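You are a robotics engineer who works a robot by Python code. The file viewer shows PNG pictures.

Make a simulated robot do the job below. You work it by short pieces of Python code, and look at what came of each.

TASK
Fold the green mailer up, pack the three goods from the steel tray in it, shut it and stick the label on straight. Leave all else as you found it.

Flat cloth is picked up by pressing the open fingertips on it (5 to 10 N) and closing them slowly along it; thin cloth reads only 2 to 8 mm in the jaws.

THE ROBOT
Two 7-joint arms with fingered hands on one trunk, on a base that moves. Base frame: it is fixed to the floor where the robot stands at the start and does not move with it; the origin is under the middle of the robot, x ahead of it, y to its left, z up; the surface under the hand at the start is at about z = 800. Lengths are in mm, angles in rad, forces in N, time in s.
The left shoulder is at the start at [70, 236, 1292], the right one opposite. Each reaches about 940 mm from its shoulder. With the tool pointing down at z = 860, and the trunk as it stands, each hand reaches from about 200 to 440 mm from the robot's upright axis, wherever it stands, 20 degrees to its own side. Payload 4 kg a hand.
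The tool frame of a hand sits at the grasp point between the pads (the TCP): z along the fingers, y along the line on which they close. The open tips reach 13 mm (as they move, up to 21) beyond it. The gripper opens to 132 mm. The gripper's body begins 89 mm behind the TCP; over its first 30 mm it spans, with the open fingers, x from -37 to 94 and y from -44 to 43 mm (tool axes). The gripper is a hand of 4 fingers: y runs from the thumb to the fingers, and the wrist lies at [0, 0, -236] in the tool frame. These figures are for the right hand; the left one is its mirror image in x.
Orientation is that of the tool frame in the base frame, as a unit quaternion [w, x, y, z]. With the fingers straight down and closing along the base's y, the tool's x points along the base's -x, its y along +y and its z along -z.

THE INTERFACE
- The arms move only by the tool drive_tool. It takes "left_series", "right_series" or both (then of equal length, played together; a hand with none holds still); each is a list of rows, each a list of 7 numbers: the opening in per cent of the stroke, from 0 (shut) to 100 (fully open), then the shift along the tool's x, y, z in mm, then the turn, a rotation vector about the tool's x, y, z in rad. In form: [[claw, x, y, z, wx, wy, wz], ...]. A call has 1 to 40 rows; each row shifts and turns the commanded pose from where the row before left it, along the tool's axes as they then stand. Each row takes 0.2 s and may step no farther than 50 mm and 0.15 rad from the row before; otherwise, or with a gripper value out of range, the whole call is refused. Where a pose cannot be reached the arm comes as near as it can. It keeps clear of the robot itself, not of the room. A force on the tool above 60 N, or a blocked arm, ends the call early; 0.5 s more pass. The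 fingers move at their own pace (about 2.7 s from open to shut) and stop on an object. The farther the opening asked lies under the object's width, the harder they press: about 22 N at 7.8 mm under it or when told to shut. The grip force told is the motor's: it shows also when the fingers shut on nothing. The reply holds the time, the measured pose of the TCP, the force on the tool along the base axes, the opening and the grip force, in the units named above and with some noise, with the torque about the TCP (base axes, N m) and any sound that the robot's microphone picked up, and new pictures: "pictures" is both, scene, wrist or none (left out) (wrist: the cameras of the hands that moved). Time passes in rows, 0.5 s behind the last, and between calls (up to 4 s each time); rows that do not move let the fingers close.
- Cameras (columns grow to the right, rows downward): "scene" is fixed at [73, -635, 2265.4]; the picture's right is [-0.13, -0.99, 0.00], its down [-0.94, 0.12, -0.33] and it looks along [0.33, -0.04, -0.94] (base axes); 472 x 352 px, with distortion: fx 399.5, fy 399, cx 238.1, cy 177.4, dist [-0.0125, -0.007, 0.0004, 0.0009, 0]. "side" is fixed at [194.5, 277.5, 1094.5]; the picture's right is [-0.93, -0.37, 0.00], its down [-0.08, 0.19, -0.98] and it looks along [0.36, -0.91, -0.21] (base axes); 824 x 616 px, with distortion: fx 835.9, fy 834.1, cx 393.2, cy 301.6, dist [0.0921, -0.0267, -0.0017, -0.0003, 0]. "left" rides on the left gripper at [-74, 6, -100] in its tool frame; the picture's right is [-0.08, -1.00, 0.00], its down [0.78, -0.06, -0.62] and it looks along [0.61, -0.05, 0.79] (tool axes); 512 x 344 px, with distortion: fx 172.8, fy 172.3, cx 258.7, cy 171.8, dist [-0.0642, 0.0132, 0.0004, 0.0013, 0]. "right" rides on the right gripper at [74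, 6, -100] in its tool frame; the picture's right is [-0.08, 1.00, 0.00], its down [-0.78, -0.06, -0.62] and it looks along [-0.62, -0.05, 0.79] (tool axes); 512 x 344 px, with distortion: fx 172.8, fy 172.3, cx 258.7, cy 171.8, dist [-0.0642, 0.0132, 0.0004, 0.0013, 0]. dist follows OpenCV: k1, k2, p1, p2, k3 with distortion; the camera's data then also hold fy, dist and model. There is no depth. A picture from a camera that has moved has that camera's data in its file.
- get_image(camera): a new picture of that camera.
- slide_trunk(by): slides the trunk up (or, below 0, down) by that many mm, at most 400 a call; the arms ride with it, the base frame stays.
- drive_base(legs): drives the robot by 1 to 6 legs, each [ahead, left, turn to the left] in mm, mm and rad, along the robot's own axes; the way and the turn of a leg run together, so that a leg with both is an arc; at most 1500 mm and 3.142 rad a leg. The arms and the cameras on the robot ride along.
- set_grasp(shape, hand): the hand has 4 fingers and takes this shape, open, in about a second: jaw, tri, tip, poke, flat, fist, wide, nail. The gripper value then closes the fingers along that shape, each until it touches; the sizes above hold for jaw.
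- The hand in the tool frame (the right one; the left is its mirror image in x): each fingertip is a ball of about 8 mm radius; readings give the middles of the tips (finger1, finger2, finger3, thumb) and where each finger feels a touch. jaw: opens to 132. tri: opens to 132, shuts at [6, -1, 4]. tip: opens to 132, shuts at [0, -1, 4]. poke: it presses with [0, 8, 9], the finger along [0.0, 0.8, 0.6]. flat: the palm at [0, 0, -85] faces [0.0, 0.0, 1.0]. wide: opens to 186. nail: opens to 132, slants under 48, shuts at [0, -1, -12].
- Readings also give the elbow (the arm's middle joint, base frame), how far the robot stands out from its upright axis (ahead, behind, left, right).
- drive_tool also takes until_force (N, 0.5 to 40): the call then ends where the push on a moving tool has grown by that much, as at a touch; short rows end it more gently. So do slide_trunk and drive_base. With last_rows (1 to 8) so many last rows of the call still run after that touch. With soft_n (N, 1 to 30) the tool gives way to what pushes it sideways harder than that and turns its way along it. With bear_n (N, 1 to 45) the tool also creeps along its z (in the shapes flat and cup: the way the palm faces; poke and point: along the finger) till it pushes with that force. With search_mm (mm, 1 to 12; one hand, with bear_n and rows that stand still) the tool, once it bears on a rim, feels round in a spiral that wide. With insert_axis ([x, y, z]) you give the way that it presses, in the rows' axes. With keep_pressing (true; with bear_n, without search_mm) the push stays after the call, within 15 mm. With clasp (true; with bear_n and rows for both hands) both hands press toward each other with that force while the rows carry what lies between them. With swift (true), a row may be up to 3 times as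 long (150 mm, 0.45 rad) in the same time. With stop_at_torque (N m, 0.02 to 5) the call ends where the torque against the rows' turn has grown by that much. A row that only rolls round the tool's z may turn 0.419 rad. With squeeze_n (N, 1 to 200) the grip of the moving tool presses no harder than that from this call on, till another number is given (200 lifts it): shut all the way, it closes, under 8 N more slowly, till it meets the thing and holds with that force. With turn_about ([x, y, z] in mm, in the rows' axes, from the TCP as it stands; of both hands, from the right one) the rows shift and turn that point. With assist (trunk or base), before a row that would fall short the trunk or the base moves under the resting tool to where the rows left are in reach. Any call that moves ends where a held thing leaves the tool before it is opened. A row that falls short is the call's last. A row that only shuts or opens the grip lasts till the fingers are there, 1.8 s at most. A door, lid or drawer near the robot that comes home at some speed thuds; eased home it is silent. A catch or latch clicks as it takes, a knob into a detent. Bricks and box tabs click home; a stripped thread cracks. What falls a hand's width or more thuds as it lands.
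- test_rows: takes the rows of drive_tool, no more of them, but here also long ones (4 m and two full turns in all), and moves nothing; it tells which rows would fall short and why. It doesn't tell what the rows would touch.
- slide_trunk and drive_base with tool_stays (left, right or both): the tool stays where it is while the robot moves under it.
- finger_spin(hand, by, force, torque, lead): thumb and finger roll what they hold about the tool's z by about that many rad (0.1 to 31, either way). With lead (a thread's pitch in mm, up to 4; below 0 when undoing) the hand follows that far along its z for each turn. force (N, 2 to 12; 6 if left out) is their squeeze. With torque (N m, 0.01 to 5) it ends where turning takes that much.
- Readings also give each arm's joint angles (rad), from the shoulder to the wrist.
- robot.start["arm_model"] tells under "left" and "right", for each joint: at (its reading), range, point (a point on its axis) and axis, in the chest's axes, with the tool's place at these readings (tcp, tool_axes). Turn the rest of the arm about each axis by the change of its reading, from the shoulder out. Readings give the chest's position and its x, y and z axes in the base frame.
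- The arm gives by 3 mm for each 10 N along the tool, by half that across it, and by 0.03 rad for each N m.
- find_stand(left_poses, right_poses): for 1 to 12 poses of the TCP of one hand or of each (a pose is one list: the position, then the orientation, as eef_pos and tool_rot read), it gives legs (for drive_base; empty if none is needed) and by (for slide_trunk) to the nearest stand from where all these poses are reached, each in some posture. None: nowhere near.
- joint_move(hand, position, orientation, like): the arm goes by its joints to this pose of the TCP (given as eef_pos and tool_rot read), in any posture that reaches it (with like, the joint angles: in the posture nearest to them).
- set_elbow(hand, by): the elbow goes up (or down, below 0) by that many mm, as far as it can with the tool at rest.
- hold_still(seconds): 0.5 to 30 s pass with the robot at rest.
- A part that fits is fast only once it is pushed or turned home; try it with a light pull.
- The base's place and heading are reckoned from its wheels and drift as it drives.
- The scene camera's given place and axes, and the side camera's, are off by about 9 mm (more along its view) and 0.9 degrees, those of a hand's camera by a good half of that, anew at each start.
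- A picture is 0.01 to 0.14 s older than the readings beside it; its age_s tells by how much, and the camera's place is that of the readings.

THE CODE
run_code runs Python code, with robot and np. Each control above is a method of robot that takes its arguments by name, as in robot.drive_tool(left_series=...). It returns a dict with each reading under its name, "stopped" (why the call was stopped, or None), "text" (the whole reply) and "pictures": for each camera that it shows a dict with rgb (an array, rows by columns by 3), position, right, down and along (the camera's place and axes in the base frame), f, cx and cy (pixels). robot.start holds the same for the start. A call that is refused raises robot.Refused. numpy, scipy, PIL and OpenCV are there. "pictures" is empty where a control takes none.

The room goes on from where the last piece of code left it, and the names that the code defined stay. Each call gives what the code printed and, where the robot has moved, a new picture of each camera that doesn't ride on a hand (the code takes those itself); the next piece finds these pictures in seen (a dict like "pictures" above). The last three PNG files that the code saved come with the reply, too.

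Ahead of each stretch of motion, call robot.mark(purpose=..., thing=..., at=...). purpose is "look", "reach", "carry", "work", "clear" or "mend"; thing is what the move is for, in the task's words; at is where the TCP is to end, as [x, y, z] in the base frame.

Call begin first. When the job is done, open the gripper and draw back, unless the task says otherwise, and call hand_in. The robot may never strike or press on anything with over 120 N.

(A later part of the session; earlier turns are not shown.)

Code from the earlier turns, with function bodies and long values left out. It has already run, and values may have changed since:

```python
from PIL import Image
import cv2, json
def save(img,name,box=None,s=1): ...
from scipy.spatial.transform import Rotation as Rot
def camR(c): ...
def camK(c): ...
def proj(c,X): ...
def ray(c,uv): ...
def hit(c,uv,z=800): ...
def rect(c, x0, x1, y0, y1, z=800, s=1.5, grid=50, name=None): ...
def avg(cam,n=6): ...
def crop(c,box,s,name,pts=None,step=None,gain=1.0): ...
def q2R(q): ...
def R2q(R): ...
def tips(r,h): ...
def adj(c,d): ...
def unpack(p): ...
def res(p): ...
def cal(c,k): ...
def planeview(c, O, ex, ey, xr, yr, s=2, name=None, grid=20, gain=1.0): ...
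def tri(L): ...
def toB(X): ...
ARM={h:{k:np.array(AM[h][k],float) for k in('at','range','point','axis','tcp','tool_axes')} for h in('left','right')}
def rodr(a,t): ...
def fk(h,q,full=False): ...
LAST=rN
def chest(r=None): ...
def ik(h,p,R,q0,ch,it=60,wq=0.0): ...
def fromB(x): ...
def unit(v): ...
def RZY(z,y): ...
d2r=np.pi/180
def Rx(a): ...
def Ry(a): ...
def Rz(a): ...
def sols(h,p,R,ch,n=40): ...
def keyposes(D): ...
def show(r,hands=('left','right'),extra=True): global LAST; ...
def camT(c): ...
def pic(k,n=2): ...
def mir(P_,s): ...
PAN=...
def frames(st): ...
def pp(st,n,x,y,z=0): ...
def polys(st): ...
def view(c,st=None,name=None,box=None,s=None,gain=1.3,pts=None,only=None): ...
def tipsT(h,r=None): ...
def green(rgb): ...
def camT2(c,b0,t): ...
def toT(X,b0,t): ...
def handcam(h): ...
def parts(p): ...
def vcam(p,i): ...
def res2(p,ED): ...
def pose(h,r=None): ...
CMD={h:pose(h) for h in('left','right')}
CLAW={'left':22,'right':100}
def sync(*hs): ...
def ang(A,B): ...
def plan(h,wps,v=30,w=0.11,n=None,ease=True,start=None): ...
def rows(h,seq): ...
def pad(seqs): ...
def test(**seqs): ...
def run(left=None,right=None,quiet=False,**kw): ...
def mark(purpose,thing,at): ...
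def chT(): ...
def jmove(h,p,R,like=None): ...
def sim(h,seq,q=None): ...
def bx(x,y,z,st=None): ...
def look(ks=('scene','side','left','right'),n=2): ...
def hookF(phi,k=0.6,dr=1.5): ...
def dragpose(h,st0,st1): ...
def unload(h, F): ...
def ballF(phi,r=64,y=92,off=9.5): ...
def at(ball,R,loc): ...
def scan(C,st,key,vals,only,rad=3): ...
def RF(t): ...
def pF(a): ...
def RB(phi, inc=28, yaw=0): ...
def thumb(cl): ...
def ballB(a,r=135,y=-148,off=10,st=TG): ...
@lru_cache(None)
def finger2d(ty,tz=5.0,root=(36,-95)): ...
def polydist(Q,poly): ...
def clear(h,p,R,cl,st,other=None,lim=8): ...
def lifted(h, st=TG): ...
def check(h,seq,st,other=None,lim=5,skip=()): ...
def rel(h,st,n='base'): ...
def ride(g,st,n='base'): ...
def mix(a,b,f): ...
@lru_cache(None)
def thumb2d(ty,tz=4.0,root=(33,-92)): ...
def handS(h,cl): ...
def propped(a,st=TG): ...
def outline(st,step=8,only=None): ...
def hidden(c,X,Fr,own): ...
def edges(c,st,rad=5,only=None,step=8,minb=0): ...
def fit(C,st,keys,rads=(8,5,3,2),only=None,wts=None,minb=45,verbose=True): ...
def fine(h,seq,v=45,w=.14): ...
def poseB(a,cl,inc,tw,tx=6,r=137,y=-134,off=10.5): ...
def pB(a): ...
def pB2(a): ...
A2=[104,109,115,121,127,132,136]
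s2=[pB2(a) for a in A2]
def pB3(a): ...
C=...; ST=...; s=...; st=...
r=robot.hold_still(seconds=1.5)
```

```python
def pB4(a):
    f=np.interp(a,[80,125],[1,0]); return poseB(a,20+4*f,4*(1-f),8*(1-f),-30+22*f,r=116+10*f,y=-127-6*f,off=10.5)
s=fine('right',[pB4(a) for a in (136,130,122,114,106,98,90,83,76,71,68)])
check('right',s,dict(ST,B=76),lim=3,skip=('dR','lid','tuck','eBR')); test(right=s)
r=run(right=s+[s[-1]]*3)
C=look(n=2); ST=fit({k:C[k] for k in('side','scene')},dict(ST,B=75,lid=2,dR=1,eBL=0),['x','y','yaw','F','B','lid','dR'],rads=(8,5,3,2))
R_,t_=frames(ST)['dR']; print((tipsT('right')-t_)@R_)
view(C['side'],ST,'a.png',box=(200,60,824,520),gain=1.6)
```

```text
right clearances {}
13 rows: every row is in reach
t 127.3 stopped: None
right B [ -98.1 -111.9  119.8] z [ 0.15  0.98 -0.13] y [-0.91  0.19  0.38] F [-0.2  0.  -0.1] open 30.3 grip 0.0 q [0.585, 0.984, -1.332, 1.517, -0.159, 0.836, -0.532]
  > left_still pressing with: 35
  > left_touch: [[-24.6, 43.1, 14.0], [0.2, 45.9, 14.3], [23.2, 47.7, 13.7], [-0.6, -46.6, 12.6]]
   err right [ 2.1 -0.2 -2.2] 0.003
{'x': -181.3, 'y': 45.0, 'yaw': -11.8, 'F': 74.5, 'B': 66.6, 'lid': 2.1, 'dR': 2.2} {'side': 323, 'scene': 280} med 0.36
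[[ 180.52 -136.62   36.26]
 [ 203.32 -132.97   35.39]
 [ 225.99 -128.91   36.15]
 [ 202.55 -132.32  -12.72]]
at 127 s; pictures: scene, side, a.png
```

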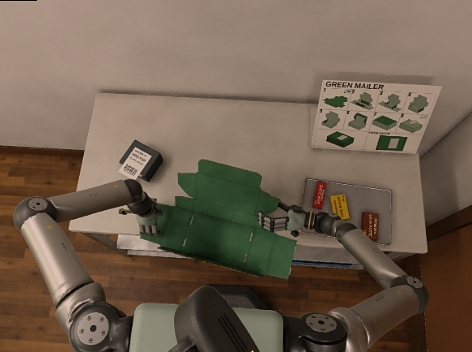

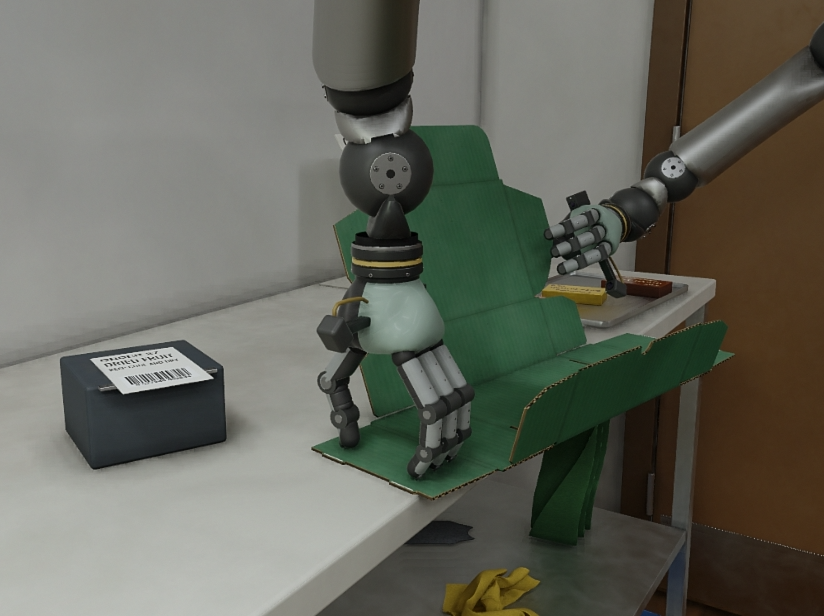

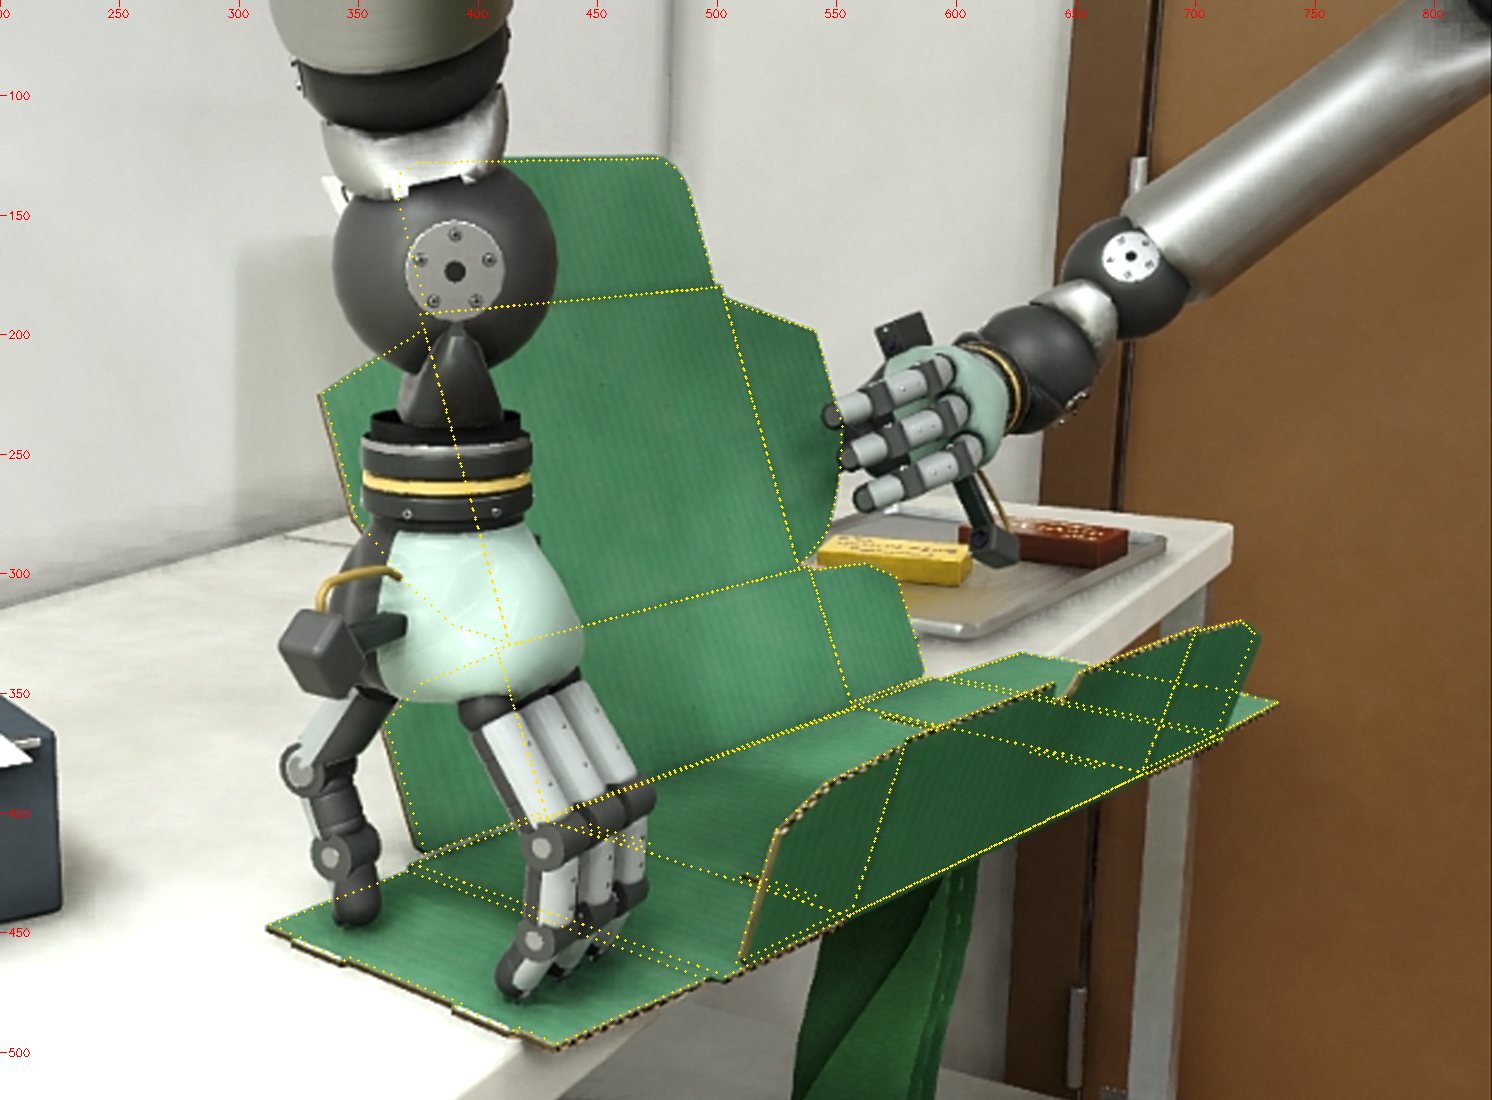

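```python
C=look()
view(C['side'],ST,'a.png'); view(C['scene'],ST,'b.png'); view(C['right'],ST,'c.png')
```

```text
at 127 s; pictures: a.png, b.png, c.png
```

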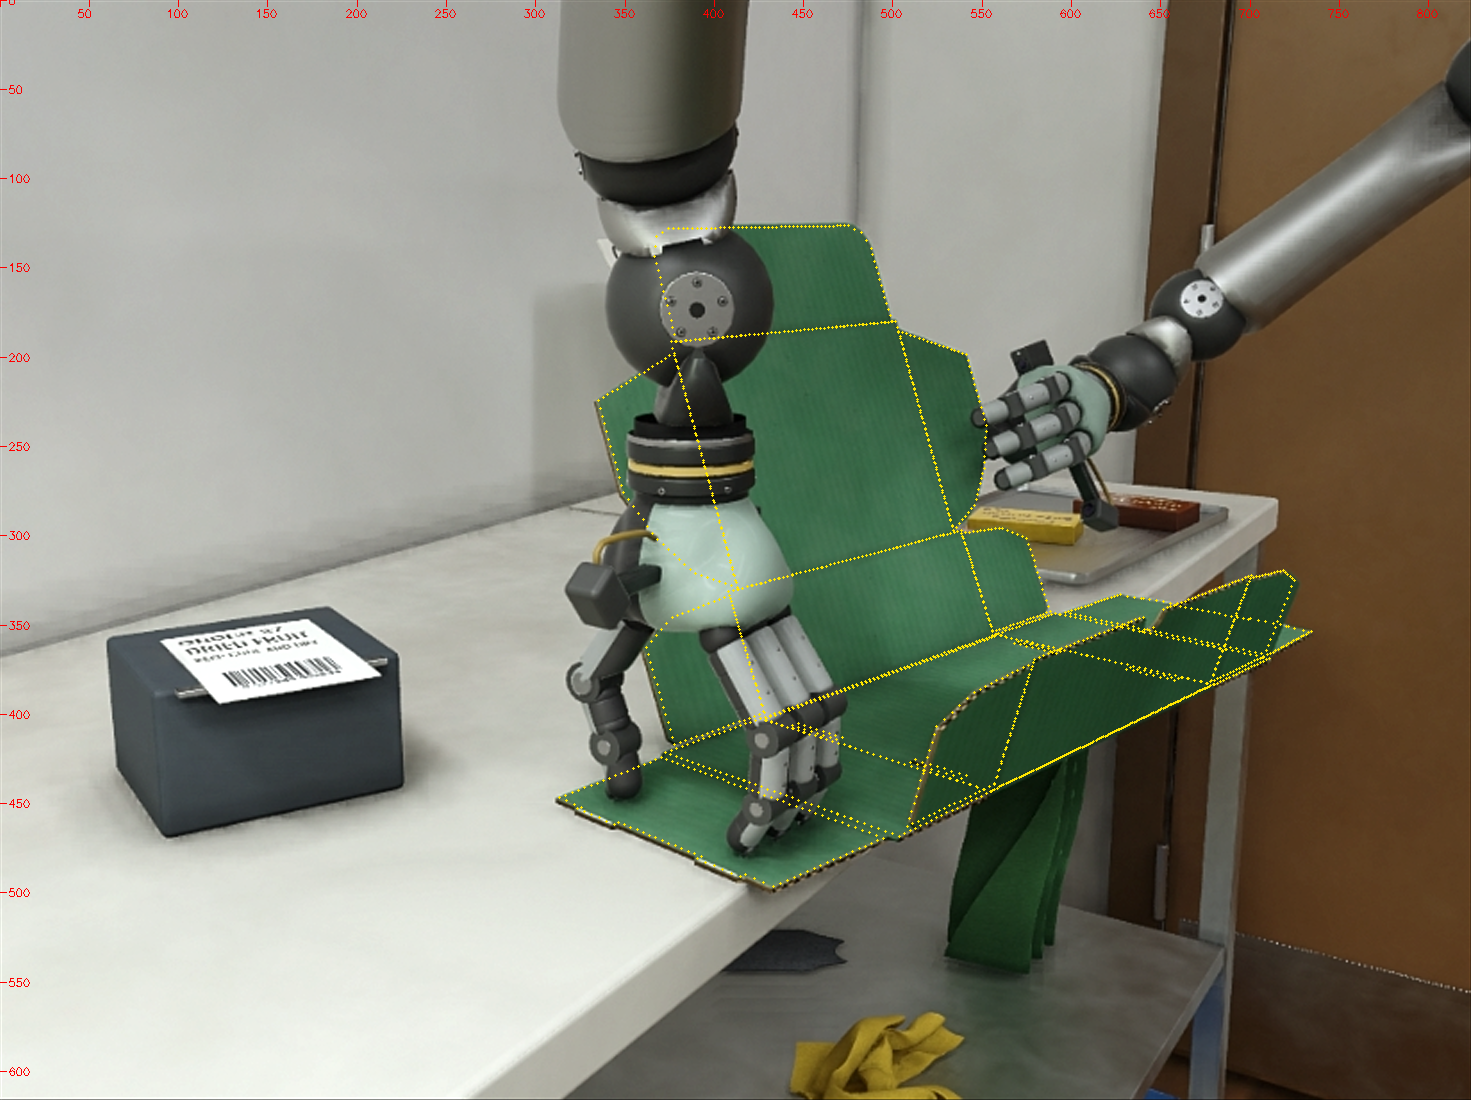

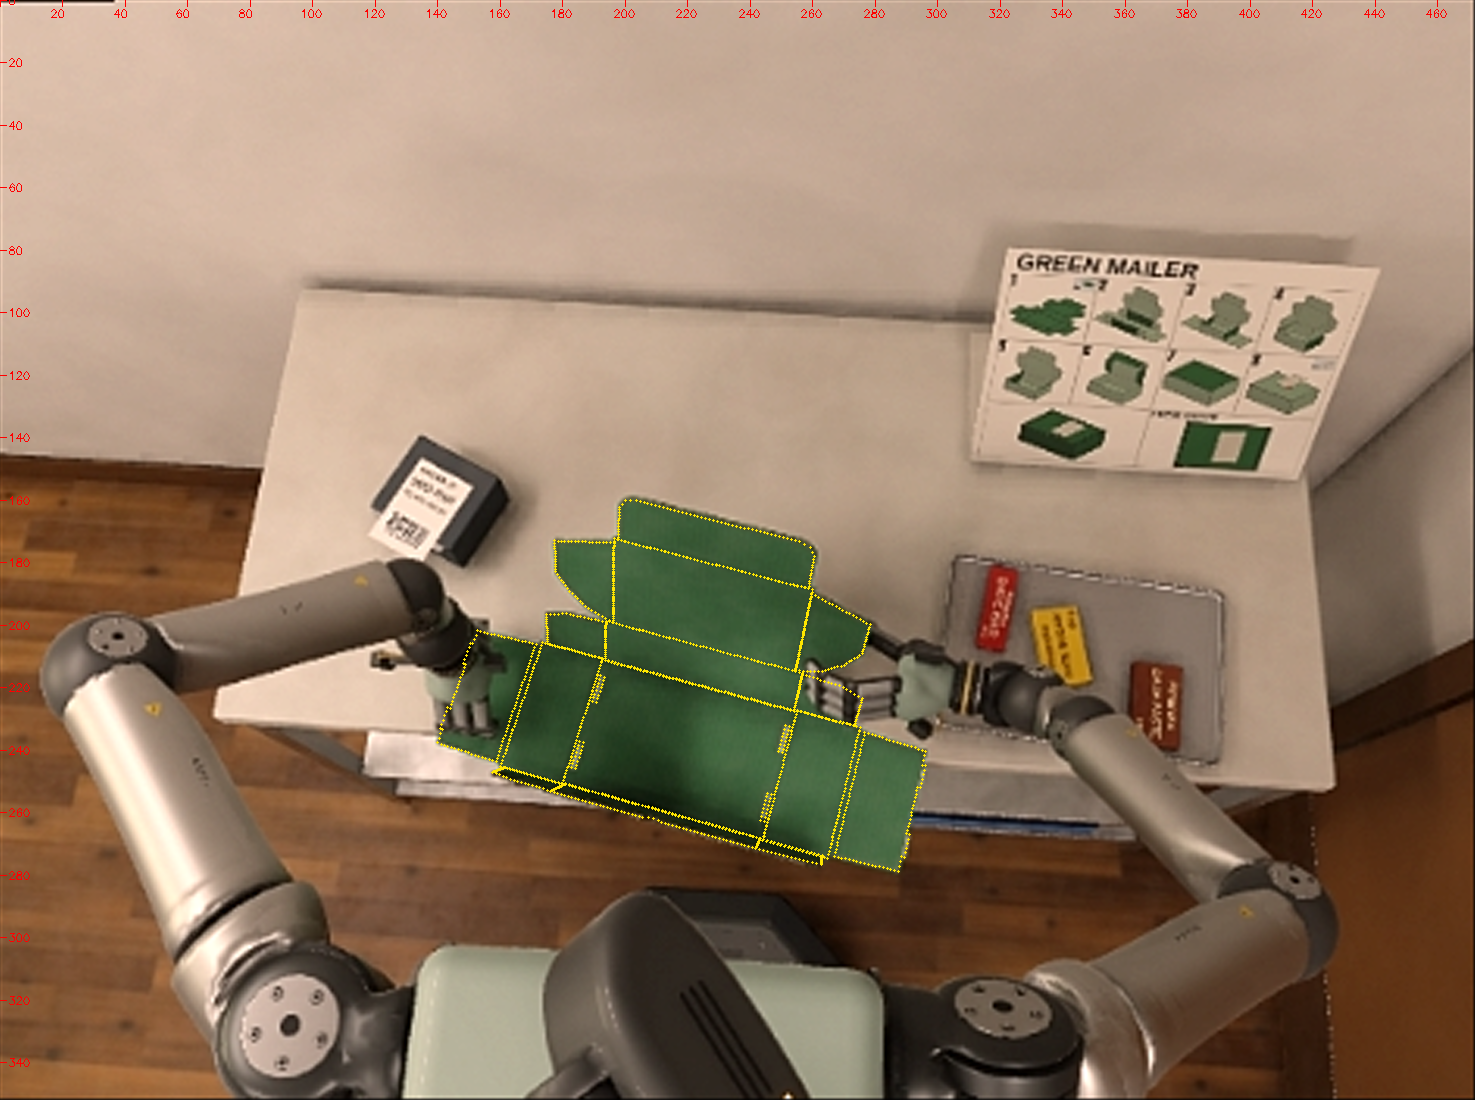

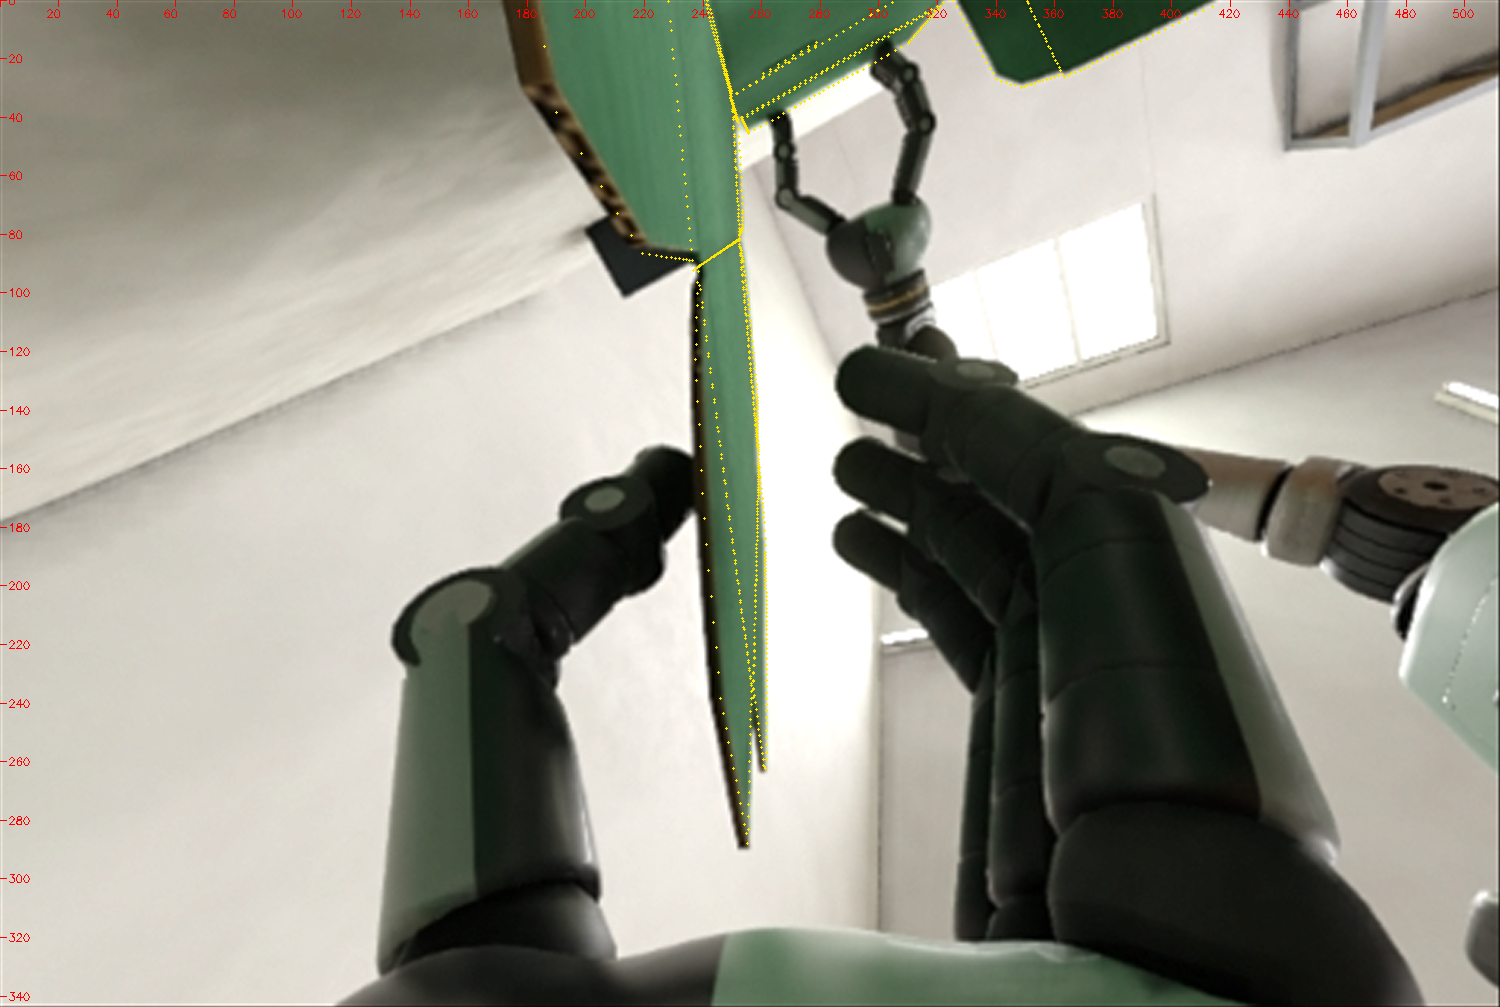

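```python
print(LAST['text'])
print({h:ARM[h]['range'].round(2).tolist() for h in ARM})
for ty,tz in((8,5),(40,5),(74,5),(102,-13)):
    print(finger2d(float(ty),float(tz)).round(0).tolist(), thumb2d(float(ty+2),float(tz-1)).round(0).tolist())
```

```text
@lru_cache(None)
time_s: 127.3
left_eef_pos: [453.0, -352.5, 815.8]
left_tool_rot: [-0.004, -0.635, 0.773, 0.002]
left_wrist_force: [-2.2, 2.3, 33.9]
left_mean force: [-1.8, 1.86, 34.3]
left_still pressing with: 35
left_ft_torque: [0.16, 0.72, -0.16]
left_opening: 68.3
left_grip_force: 0.8
left_shape: jaw
left_fingertips: [[-23.3, 42.4, 5.0], [0.0, 45.0, 4.8], [23.1, 46.2, 4.2], [-0.4, -42.2, 3.1]]
left_touch: [[-24.6, 43.1, 14.0], [0.2, 45.9, 14.3], [23.2, 47.7, 13.7], [-0.6, -46.6, 12.6]]
left_joint angles: [1.435, 0.792, -2.162, 1.742, -0.904, -0.195, -0.679]
left_elbow: [373.8, -148.3, 1306.4]
right_eef_pos: [405.0, -755.9, 923.9]
right_tool_rot: [0.455, -0.307, 0.685, 0.478]
right_wrist_force: [0.0, 1.6, -0.4]
right_mean force: [-0.15, 0.07, -0.13]
right_ft_torque: [0.0, 0.0, -0.02]
right_opening: 30.3
right_grip_force: 0.0
right_shape: jaw
right_fingertips: [[23.2, 23.8, 4.8], [0.1, 23.1, 5.2], [-22.9, 24.0, 6.1], [0.4, -25.0, 3.9]]
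right_joint angles: [0.585, 0.984, -1.332, 1.517, -0.159, 0.836, -0.532]
right_elbow: [70.5, -1082.5, 1184.8]
right joints allow a turn about the tool's z of: [4.189, -3.142]
trunk travel left (down, up): [-837.0, 103.0]
robot x, y, heading: [-36.5, -546.1, -0.181]
stands out: [529.0, 288.0, 546.0, 584.0]
chest position: [-34.1, -548.8, 1359.4]
chest axes: [[0.984, -0.1783, -0.0003], [0.1783, 0.984, 0.0017], [0.0, -0.0017, 1.0]]
{'left': [[-1.15, 2.97], [-0.4, 2.57], [-2.57, 2.57], [0.03, 2.51], [-1.47, 1.47], [-2.01, 2.01], [-3.0, 3.0]], 'right': [[-1.15, 2.97], [-0.4, 2.57], [-2.57, 2.57], [0.03, 2.51], [-1.47, 1.47], [-2.01, 2.01], [-3.0, 3.0]]}
[[36.0, -95.0], [35.0, -43.0], [24.0, -10.0], [8.0, 5.0]] [[33.0, -92.0], [41.0, -40.0], [22.0, -12.0], [10.0, 4.0]]
[[36.0, -95.0], [55.0, -46.0], [54.0, -12.0], [40.0, 5.0]] [[33.0, -92.0], [60.0, -46.0], [49.0, -15.0], [42.0, 4.0]]
[[36.0, -95.0], [61.0, -49.0], [73.0, -17.0], [74.0, 5.0]] [[33.0, -92.0], [61.0, -47.0], [71.0, -15.0], [76.0, 4.0]]
[[36.0, -95.0], [77.0, -62.0], [97.0, -34.0], [102.0, -13.0]] [[33.0, -92.0], [73.0, -58.0], [93.0, -30.0], [104.0, -14.0]]
at 127 s; pictures: none, as the robot has not moved
```

```python
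SHAPE={'left':'jaw','right':'jaw'}
WIDE={'cl':[0,70,100],'y':[8,74,102],'z':[5,5,-13]}
def tipYZ(shape,cl):
    if shape=='wide': return float(np.interp(cl,WIDE['cl'],WIDE['y'])),float(np.interp(cl,WIDE['cl'],WIDE['z']))
    return 8+.66*cl,5.
def handS(h,cl):
    S_=[]; sx=1 if h=='right' else -1; cl=round(cl); fy,fz=tipYZ(SHAPE[h],cl)
    for nm,x,sg,ty,tz,r0 in(('f1',23*sx,1,fy,fz,8),('f2',0,1,fy,fz,8),('f3',-23*sx,1,fy,fz,8),('th',0,-1,fy+2,fz-1,9)):
        J=finger2d(float(ty),tz) if sg>0 else thumb2d(float(ty),tz)
        S_.append((nm+'tip',(x,sg*J[3,0],J[3,1]),r0))
        for i,n in((2,3),(1,4),(0,5)):
            for t in np.arange(n)/n: q=J[i]+(J[i+1]-J[i])*t; S_.append((nm+'dmp'[2-i],(x,sg*q[0],q[1]),10.5 if i<2 else 9))
    for x in(-20,0,20):
        for y in(-26,0,26):
            for z in(-104,-124): S_.append(('palm',(x,y,z),19))
    S_+=[('wrist',(0,0,-150),38),('wrist',(0,0,-180),36),('j6',(0,0,-236),48),('cam',(79*sx,6,-103),19),('cam',(52*sx,6,-105),8),('box',(-42*sx,0,-105),13),('box',(-42*sx,0,-122),13)]
    return [s[0] for s in S_],np.array([s[1] for s in S_],float),np.array([s[2] for s in S_],float)
SHAPE['right']='wide'
print(clear('right',*pose('right'),100,ST,lim=25))
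def Wpose(h,X,Y,Z,cl,inc=45,yaw=0,roll=0,st=None):
    # middle between the tips at box coords X,Y,Z; hand points into the box from its side; thumb at the back
    st=st or ST; s=1 if h=='right' else -1
    R=Rz(st['yaw']+yaw)@RZY([0,s*np.cos(inc*d2r),-np.sin(inc*d2r)],[-1,0,0]); R=R@Rz(roll)
    fy,fz=tipYZ('wide',cl)
    return (bx(X,Y,Z,st)-R@np.array([0,-1,fz-.5]),R,cl)
for inc in(40,45,55,65):
  for Y in(-175,-165):
    w=Wpose('right',2,Y,10+16*np.cos(inc*d2r)/.707+3,100,inc)
    print(inc,Y,clear('right',*w,ST,lim=10))
    q=sim('right',plan('right',[w]))[-1]; print('   ',q.round(2))
```

```text
{}
40 -175 {'f1tip-eFR': 9.1, 'f1d-eFR': 4.3, 'f1m-eFR': 6.8, 'f2tip-eFR': 4.4, 'f2d-eFR': -5.2, 'f2m-eFR': -8.0, 'f3tip-eFR': -0.3, 'f3d-eFR': -9.9, 'f3m-eFR': -5.1, 'thtip-eBR': 1.8, 'thd-eBR': -8.0, 'thm-eBR': -2.4}
    [ 0.61  1.12 -1.56  1.9  -0.25  0.1  -0.99  0.    0.  ]
40 -165 {'f1tip-eFR': 9.1, 'f1d-eFR': -0.1, 'f1m-eFR': -2.8, 'f2tip-eFR': 4.4, 'f2d-eFR': -5.2, 'f2m-eFR': -10.2, 'f3tip-eFR': -0.3, 'f3d-eFR': -9.9, 'f3m-eFR': -5.5, 'thtip-eBR': 1.8, 'thd-eBR': -8.0, 'thm-eBR': -2.4, 'cam-iR': 8.4}
    [ 0.61  1.1  -1.56  1.9  -0.25  0.08 -0.98  0.    0.  ]
45 -175 {'f1tip-eFR': 9.1, 'f1d-eFR': 4.5, 'f1m-eFR': 6.6, 'f2tip-eFR': 4.8, 'f2d-eFR': -5.2, 'f2m-eFR': -9.4, 'f3tip-eFR': 0.4, 'f3d-eFR': -9.6, 'f3m-eFR': -5.7, 'thtip-eBR': 2.3, 'thd-eBR': -7.8, 'thm-eBR': -2.3}
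    [ 0.65  1.12 -1.57  1.94 -0.31 -0.01 -0.95  0.    0.  ]
45 -165 {'f1tip-eFR': 9.1, 'f1d-eFR': -0.4, 'f1m-eFR': -3.1, 'f2tip-eFR': 4.8, 'f2d-eFR': -5.2, 'f2m-eFR': -10.1, 'f3tip-eFR': 0.4, 'f3d-eFR': -9.6, 'f3m-eFR': -5.8, 'thtip-eBR': 2.3, 'thd-eBR': -7.8, 'thm-eBR': -2.3}
    [ 0.65  1.09 -1.57  1.94 -0.32 -0.03 -0.94  0.    0.  ]
55 -175 {'f1tip-eFR': 9.1, 'f1d-eFR': 4.6, 'f1m-eFR': 5.4, 'f2tip-eFR': 5.6, 'f2d-eFR': -5.1, 'f2m-eFR': -10.1, 'f3tip-eFR': 2.1, 'f3d-eFR': -8.6, 'f3m-eFR': -6.5, 'thtip-eBR': 3.5, 'thd-eBR': -7.6, 'thm-eBR': -2.5}
    [ 0.73  1.07 -1.59  1.99 -0.47 -0.21 -0.85  0.    0.  ]
55 -165 {'f1tip-eFR': 9.1, 'f1d-eFR': -1.1, 'f1m-eFR': -4.4, 'f2tip-eFR': 5.6, 'f2d-eFR': -5.1, 'f2m-eFR': -10.1, 'f3tip-eFR': 2.1, 'f3d-eFR': -8.6, 'f3m-eFR': -6.5, 'thtip-eBR': 3.5, 'thd-eBR': -7.6, 'thm-eBR': -2.5}
    [ 0.74  1.05 -1.59  1.99 -0.48 -0.23 -0.84  0.    0.  ]
65 -175 {'f1tip-eFR': 9.3, 'f1d-eFR': 4.1, 'f1m-eFR': 3.1, 'f2tip-eFR': 6.5, 'f2d-eFR': -4.6, 'f2m-eFR': -10.3, 'f3tip-eFR': 3.9, 'f3d-eFR': -7.2, 'f3m-eFR': -7.7, 'thtip-eBR': 4.8, 'thd-eBR': -8.4, 'thm-eBR': -3.0}
    [ 0.82  0.99 -1.61  2.01 -0.66 -0.39 -0.7   0.    0.  ]
65 -165 {'f1tip-eFR': 9.1, 'f1d-eFR': -1.9, 'f1m-eFR': -6.7, 'f2tip-eFR': 6.5, 'f2d-eFR': -4.6, 'f2m-eFR': -10.3, 'f3tip-eFR': 3.9, 'f3d-eFR': -7.2, 'f3m-eFR': -7.7, 'thtip-eBR': 4.8, 'thd-eBR': -8.4, 'thm-eBR': -3.0}
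    [ 0.82  0.96 -1.61  2.01 -0.67 -0.4  -0.68  0.    0.  ]
at 127 s; pictures: none, as the robot has not moved
```

```python
mark('reach','the right ears of the green mailer',Wpose('right',2,-190,29,100,45)[0])
r=robot.set_grasp(shape='wide',hand='right'); LAST=r; CLAW['right']=100; show(r)
print(r['right_fingertips'], r['right_opening'])
C=look(('side','right','scene'))
def handview(c,h,name,box=None,s=None,cl=None):
    nm,Q,rad=handS(h,CLAW[h] if cl is None else cl); p,R=pose(h); W=p+Q@R.T
    H_,W_=c['rgb'].shape[:2]; box=box or (0,0,W_,H_); s=s or min(1500/(box[2]-box[0]),1100/(box[3]-box[1]))
    o=crop(c,box,s,None,gain=1.5)
    for n,w,r_ in zip(nm,W,rad):
        if n[0] not in 'ft': continue
        d=(w-np.asarray(c['position']))@np.asarray(c['along'])
        if d<15: continue
        u=(proj(c,w[None])[0]-box[:2])*s
        cv2.circle(o,(int(u[0]),int(u[1])),int(r_/d*c['f']*s),(255,200,0),1)
    Image.fromarray(o).save(name)
handview(C['right'],'right','a.png'); handview(C['side'],'right','b.png',(480,130,720,340))
```

```text
t 128.2 stopped: None
left B [-126.7  293.4   11.7] z [-0.01 -0.   -1.  ] y [-1.    0.01  0.01] F [-3.7  1.5 34.3] open 68.3 grip 0.4 q [1.435, 0.792, -2.162, 1.742, -0.904, -0.195, -0.679]
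right B [ -98.2 -112.   119.7] z [ 0.15  0.98 -0.13] y [-0.91  0.19  0.38] F [ 0.4 -0.8  0.4] open 151.2 grip 0.0 q [0.585, 0.984, -1.332, 1.518, -0.159, 0.836, -0.532]
  > left_still pressing with: 35
  > left_touch: [[-23.3, 42.8, 13.8], [0.5, 46.6, 13.8], [22.4, 48.0, 13.7], [-0.6, -47.1, 12.7]]
[[22.9, 98.9, -10.2], [0.4, 98.9, -10.0], [-22.4, 98.6, -10.0], [0.6, -97.5, -11.4]] 151.2
at 128 s; pictures: scene, side, a.png, b.png
```

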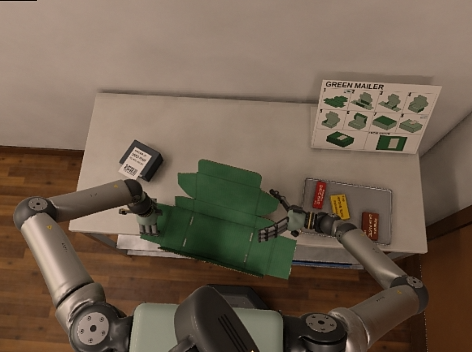

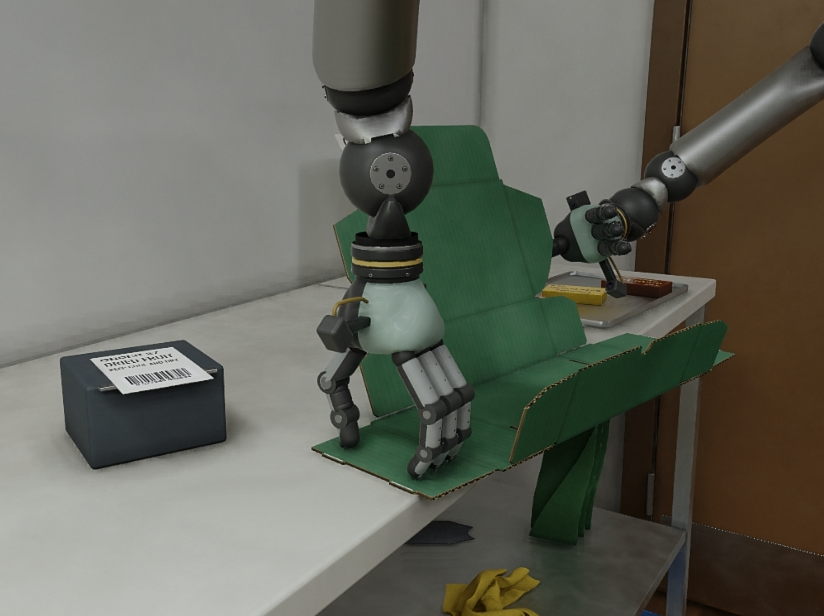

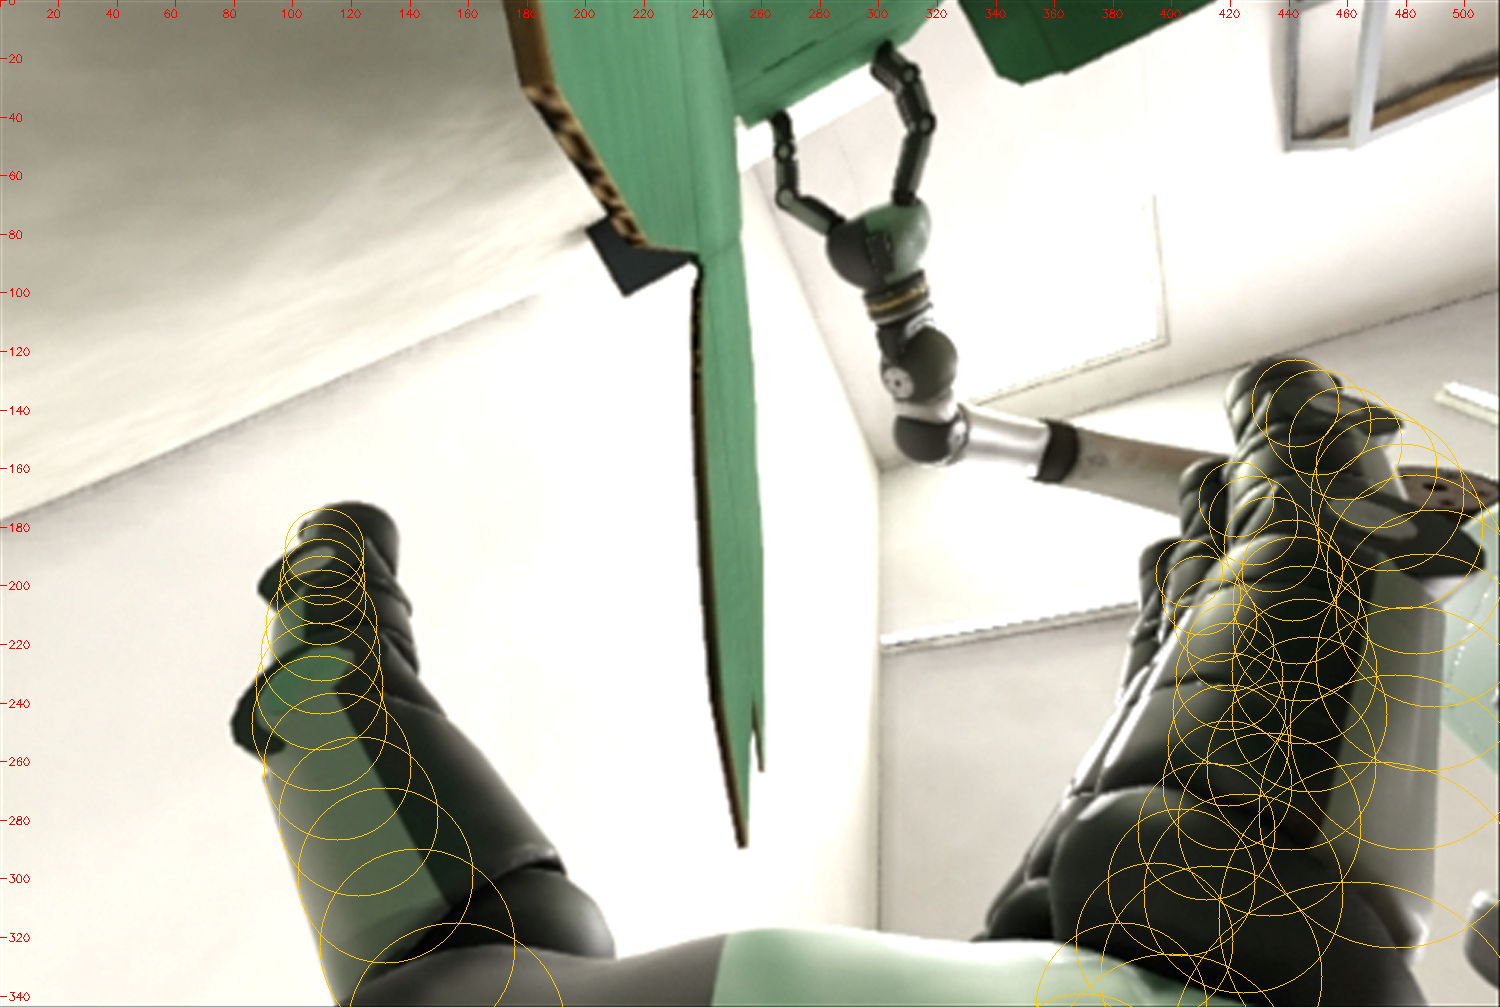

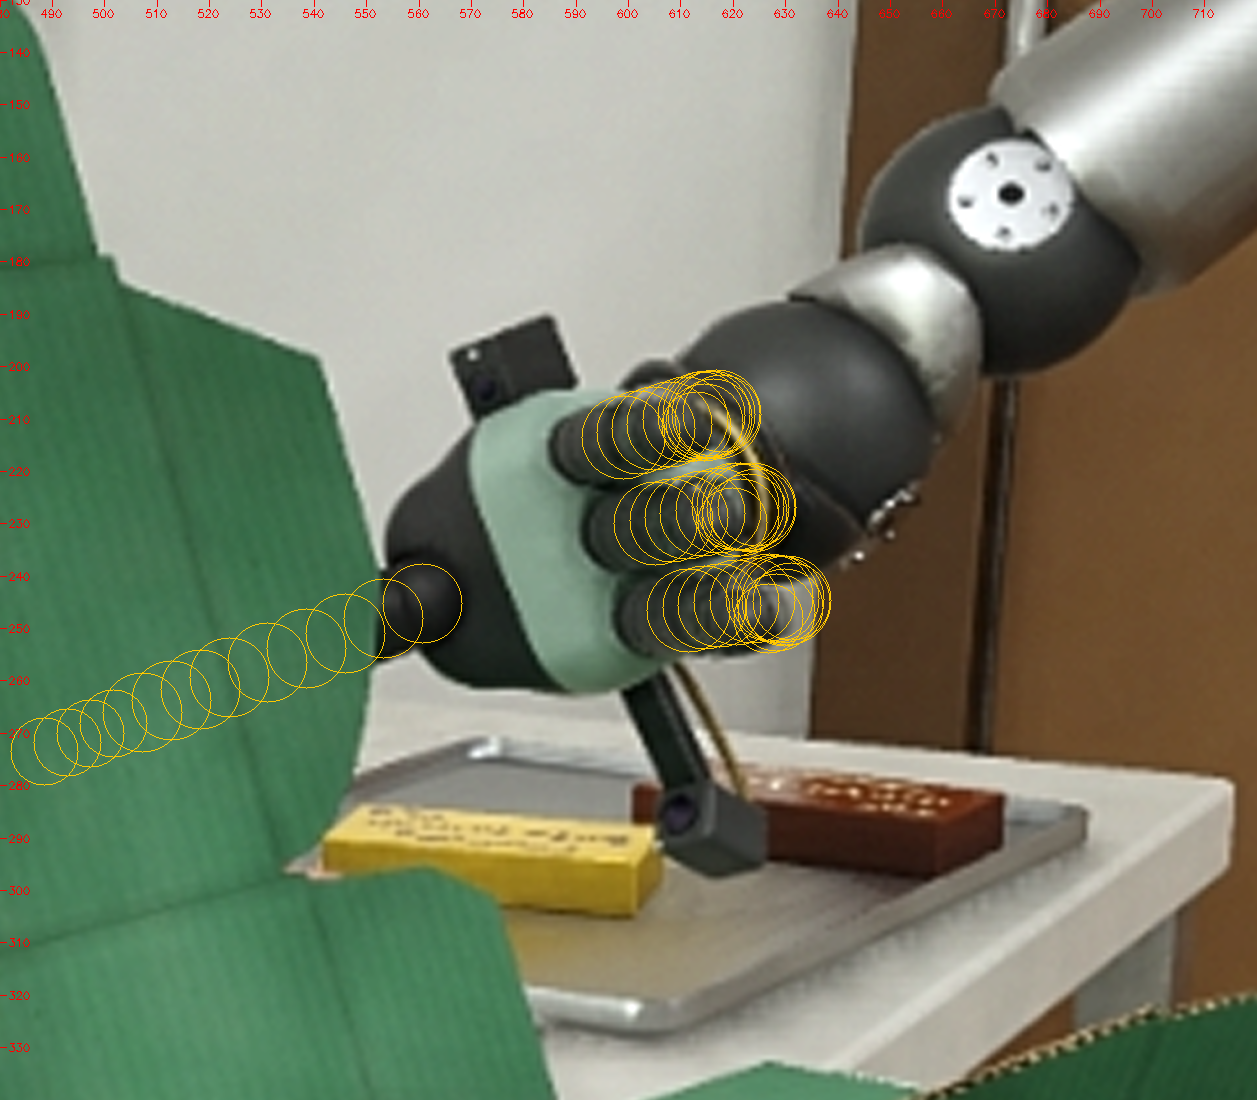

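```python
WIDE.update(cl=[0,70,100],y=[8,74,101],z=[5,5,-12])
sync('right')
w1=Wpose('right',8,-205,100,100,25,roll=0); w2=Wpose('right',0,-228,55,100,42); w3=Wpose('right',0,-222,31,100,45)
s=plan('right',[w1,w2,w3],v=25,w=.09)
check('right',s,ST,lim=15); test(right=s)
print(sim('right',s)[::3].round(2))
```

```text
right clearances {'f3tip-eFR': (6.8, 11), 'f3d-eFR': (8.7, 11)}
12 rows: every row is in reach
[[ 0.58  1.03 -1.35  1.57 -0.15  0.8  -0.58  0.    0.  ]
 [ 0.54  1.19 -1.42  1.8  -0.13  0.62 -0.78  0.    0.  ]
 [ 0.54  1.29 -1.48  1.94 -0.15  0.41 -0.99  0.    0.  ]
 [ 0.58  1.29 -1.5   1.98 -0.29  0.18 -1.    0.    0.  ]]
at 128 s; pictures: scene, side
```

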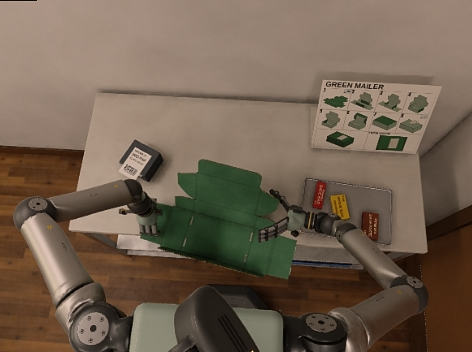

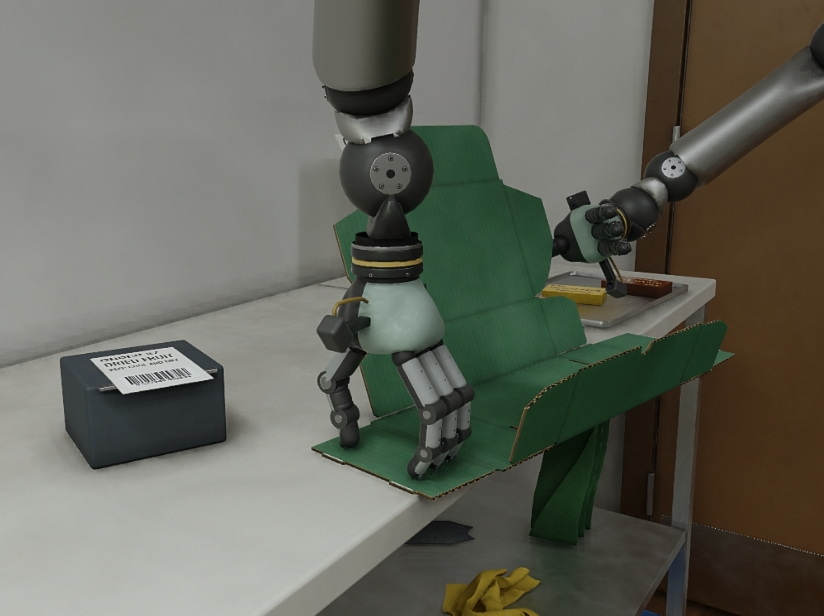

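```python
def push_angle(h,seq,st,key,sgn=1,a0=None,amax=175,sts=None):
    # angle of a panel that the hand pushes along the path
    a=st.get(key,0) if a0 is None else a0; out=[]
    for i,(p,R,cl) in enumerate(seq):
        nm,Q,rad=handS(h,cl); W=p+Q@R.T; s=dict(st if sts is None else sts[i]); who=''
        while a<amax:
            s[key]=a; Rn,t=frames(s)[key]; L=(W-t)@Rn; d=np.hypot(polydist(L,PAN[key][3]),L[:,2]+1)-1-rad
            if d.min()>0: break
            k=d.argmin(); who=(nm[k],L[k].round(0).tolist()); a+=1
        out.append((a,who))
    return out
def dense(h,seq,start=None,v=2.5):
    out=[]; p0,R0,c0=start or (*CMD[h],CLAW[h])
    for p1,R1,c1 in seq:
        n=int(max(1,np.ceil(np.linalg.norm(p1-p0)/v),np.ceil(ang(R0,R1)/.02),np.ceil(abs(c1-c0)/2))); rv=Rot.from_matrix(R0.T@R1).as_rotvec()
        for i in range(1,n+1): out.append((p0+(p1-p0)*i/n,R0@Rot.from_rotvec(rv*i/n).as_matrix(),c0+(c1-c0)*i/n))
        p0,R0,c0=p1,R1,c1
    return out
W=lambda *a,**k:Wpose('right',*a,**k)
E=[W(4,-184,29,88,45,4),W(0,-180,31,70,45,4),W(0,-170,35,54,45,4),W(0,-150,40,46,45,4),W(0,-125,44,46,45,5),W(0,-100,45,50,45,5),W(0,-84,45,52,45,5)]
for F_,B_ in((90,88),(75,66),(66,56)):
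    st=ST|{'F':F_,'B':B_}; D=dense('right',E,W(13,-184,29,100,45,4))
    a=push_angle('right',D,st,'eFR'); b=push_angle('right',D,st,'eBR')
    print(F_,B_)
    for i in list(range(12,len(D),9))+[len(D)-1]: print('  ',i,a[i],b[i])
    check('right',D,[st|{'eFR':x[0],'eBR':y[0]} for x,y in zip(a,b)],lim=8,skip=('eFR','eBR'))
```

```text
90 88
   12 (12, ('f3m', [-147.0, -190.0, -10.0])) (15, ('thm', [129.0, -195.0, -12.0]))
   21 (34, ('f3tip', [-130.0, -161.0, -10.0])) (32, ('thtip', [114.0, -170.0, -10.0]))
   30 (67, ('f3tip', [-135.0, -149.0, -10.0])) (57, ('thtip', [118.0, -158.0, -11.0]))
   39 (110, ('f3tip', [-138.0, -142.0, -10.0])) (93, ('thtip', [122.0, -146.0, -11.0]))
   48 (152, ('f3d', [-154.0, -130.0, -11.0])) (136, ('thtip', [124.0, -146.0, -11.0]))
   57 (175, ('f3d', [-155.0, -145.0, -11.0])) (160, ('thtip', [124.0, -158.0, -11.0]))
   60 (175, '') (164, ('thtip', [124.0, -163.0, -11.0]))
right clearances {'f3d-F': (1.7, 59), 'f3m-F': (2.7, 59), 'f2d-F': (3.1, 59), 'thm-dR': (3.2, 56), 'f2m-F': (3.4, 59), 'f1d-F': (4.5, 60), 'thm-lid': (4.7, 60), 'thm-B': (4.8, 59), 'f1tip-oR': (5.9, 9), 'f1tip-sR': (6.0, 11), 'f1m-F': (6.1, 60), 'f1tip-iR': (6.5, 10)}
75 66
   12 (26, ('f3m', [-143.0, -194.0, -11.0])) (26, ('thm', [123.0, -199.0, -10.0]))
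   21 (47, ('f3tip', [-124.0, -167.0, -10.0])) (42, ('thtip', [104.0, -175.0, -10.0]))
   30 (74, ('f3tip', [-127.0, -161.0, -9.0])) (65, ('thtip', [105.0, -168.0, -10.0]))
   39 (103, ('f3tip', [-130.0, -158.0, -10.0])) (92, ('thtip', [108.0, -161.0, -11.0]))
   48 (130, ('f3tip', [-132.0, -161.0, -10.0])) (120, ('thtip', [110.0, -161.0, -10.0]))
   57 (148, ('f3tip', [-133.0, -172.0, -9.0])) (142, ('thtip', [112.0, -169.0, -10.0]))
   60 (153, ('f3tip', [-133.0, -176.0, -10.0])) (147, ('thtip', [112.0, -173.0, -10.0]))
right clearances {'f1tip-oR': (5.9, 9), 'f1tip-sR': (6.0, 11), 'f1tip-iR': (6.5, 10)}
66 56
   12 (33, ('f3m', [-139.0, -197.0, -11.0])) (30, ('thd', [114.0, -195.0, -10.0]))
   21 (52, ('f3tip', [-119.0, -172.0, -10.0])) (45, ('thtip', [99.0, -177.0, -10.0]))
   30 (77, ('f3tip', [-120.0, -168.0, -10.0])) (67, ('thtip', [98.0, -171.0, -10.0]))
   39 (101, ('f3tip', [-123.0, -165.0, -10.0])) (92, ('thtip', [101.0, -165.0, -11.0]))
   48 (124, ('f3tip', [-125.0, -168.0, -10.0])) (117, ('thtip', [103.0, -166.0, -10.0]))
   57 (142, ('f3tip', [-127.0, -177.0, -10.0])) (138, ('thtip', [105.0, -173.0, -11.0]))
   60 (146, ('f3tip', [-127.0, -182.0, -9.0])) (143, ('thtip', [105.0, -177.0, -10.0]))
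right clearances {'f1tip-oR': (5.9, 9), 'f1tip-sR': (6.0, 11), 'f1tip-iR': (6.5, 10)}
at 128 s; pictures: none, as the robot has not moved
```

```python
s=plan('right',[w1,W(-8,-232,52,100,42,-4),W(-11,-212,32,100,45,-5)+(14,),W(-11,-199,30,100,45,-5)+(8,)],v=25,w=.09)
check('right',s,ST,lim=10)
if test(right=s):
    r=run(right=s+[s[-1]]*2)
    print(r['right_fingertips'],r.get('right_touch'))
    C=look(('side','right','scene')); st=fit({k:C[k] for k in('side','scene')},ST,['x','y','yaw','F','B'])
    view(C['right'],st,'a.png',gain=1.6,pts=tipsT('right')); view(C['side'],st,'b.png',(480,200,824,420),pts=tipsT('right'))
    R_,t_=frames(st)['base']; print(((tipsT('right')-t_)@R_).round(1))
```

```text
right clearances {'f3m-eFR': (0.8, 14), 'f3d-eFR': (2.5, 14), 'thtip-eBR': (5.3, 14), 'f3tip-eFR': (8.6, 11), 'f2m-eFR': (9.4, 14), 'thd-eBR': (9.9, 14)}
15 rows: every row is in reach
t 132.3 stopped: None
right B [-231.6 -138.8   20.7] z [ 0.2   0.68 -0.71] y [-0.96  0.29  0.  ] F [-0.9 -0.8  0.9] open 184.1 grip 0.0 q [0.538, 1.201, -1.524, 2.009, -0.229, -0.044, -0.956]
  > left_still pressing with: 35
  > left_touch: [[-23.4, 43.1, 14.0], [-0.5, 45.7, 13.2], [23.4, 48.7, 13.8], [-1.5, -46.5, 13.5]]
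  > right_touch: [-, -, [-22.3, 78.9, -30.6], -]
   err right [-0.5 -0.  -0.4] 0.002
[[23.5, 101.0, -12.3], [0.1, 101.5, -12.6], [-22.9, 98.7, -12.1], [-0.3, -102.5, -15.8]] [None, None, [-22.3, 78.9, -30.6], None]
{'x': -181.2, 'y': 45.1, 'yaw': -11.8, 'F': 75.9, 'B': 66.6} {'side': 322, 'scene': 294} med 0.38
[[-114.6 -206.6   12.8]
 [-113.7 -190.4   29.6]
 [-109.4 -174.1   45.6]
 [  89.3 -210.3   32. ]]
at 132 s; pictures: scene, side, a.png, b.png
```

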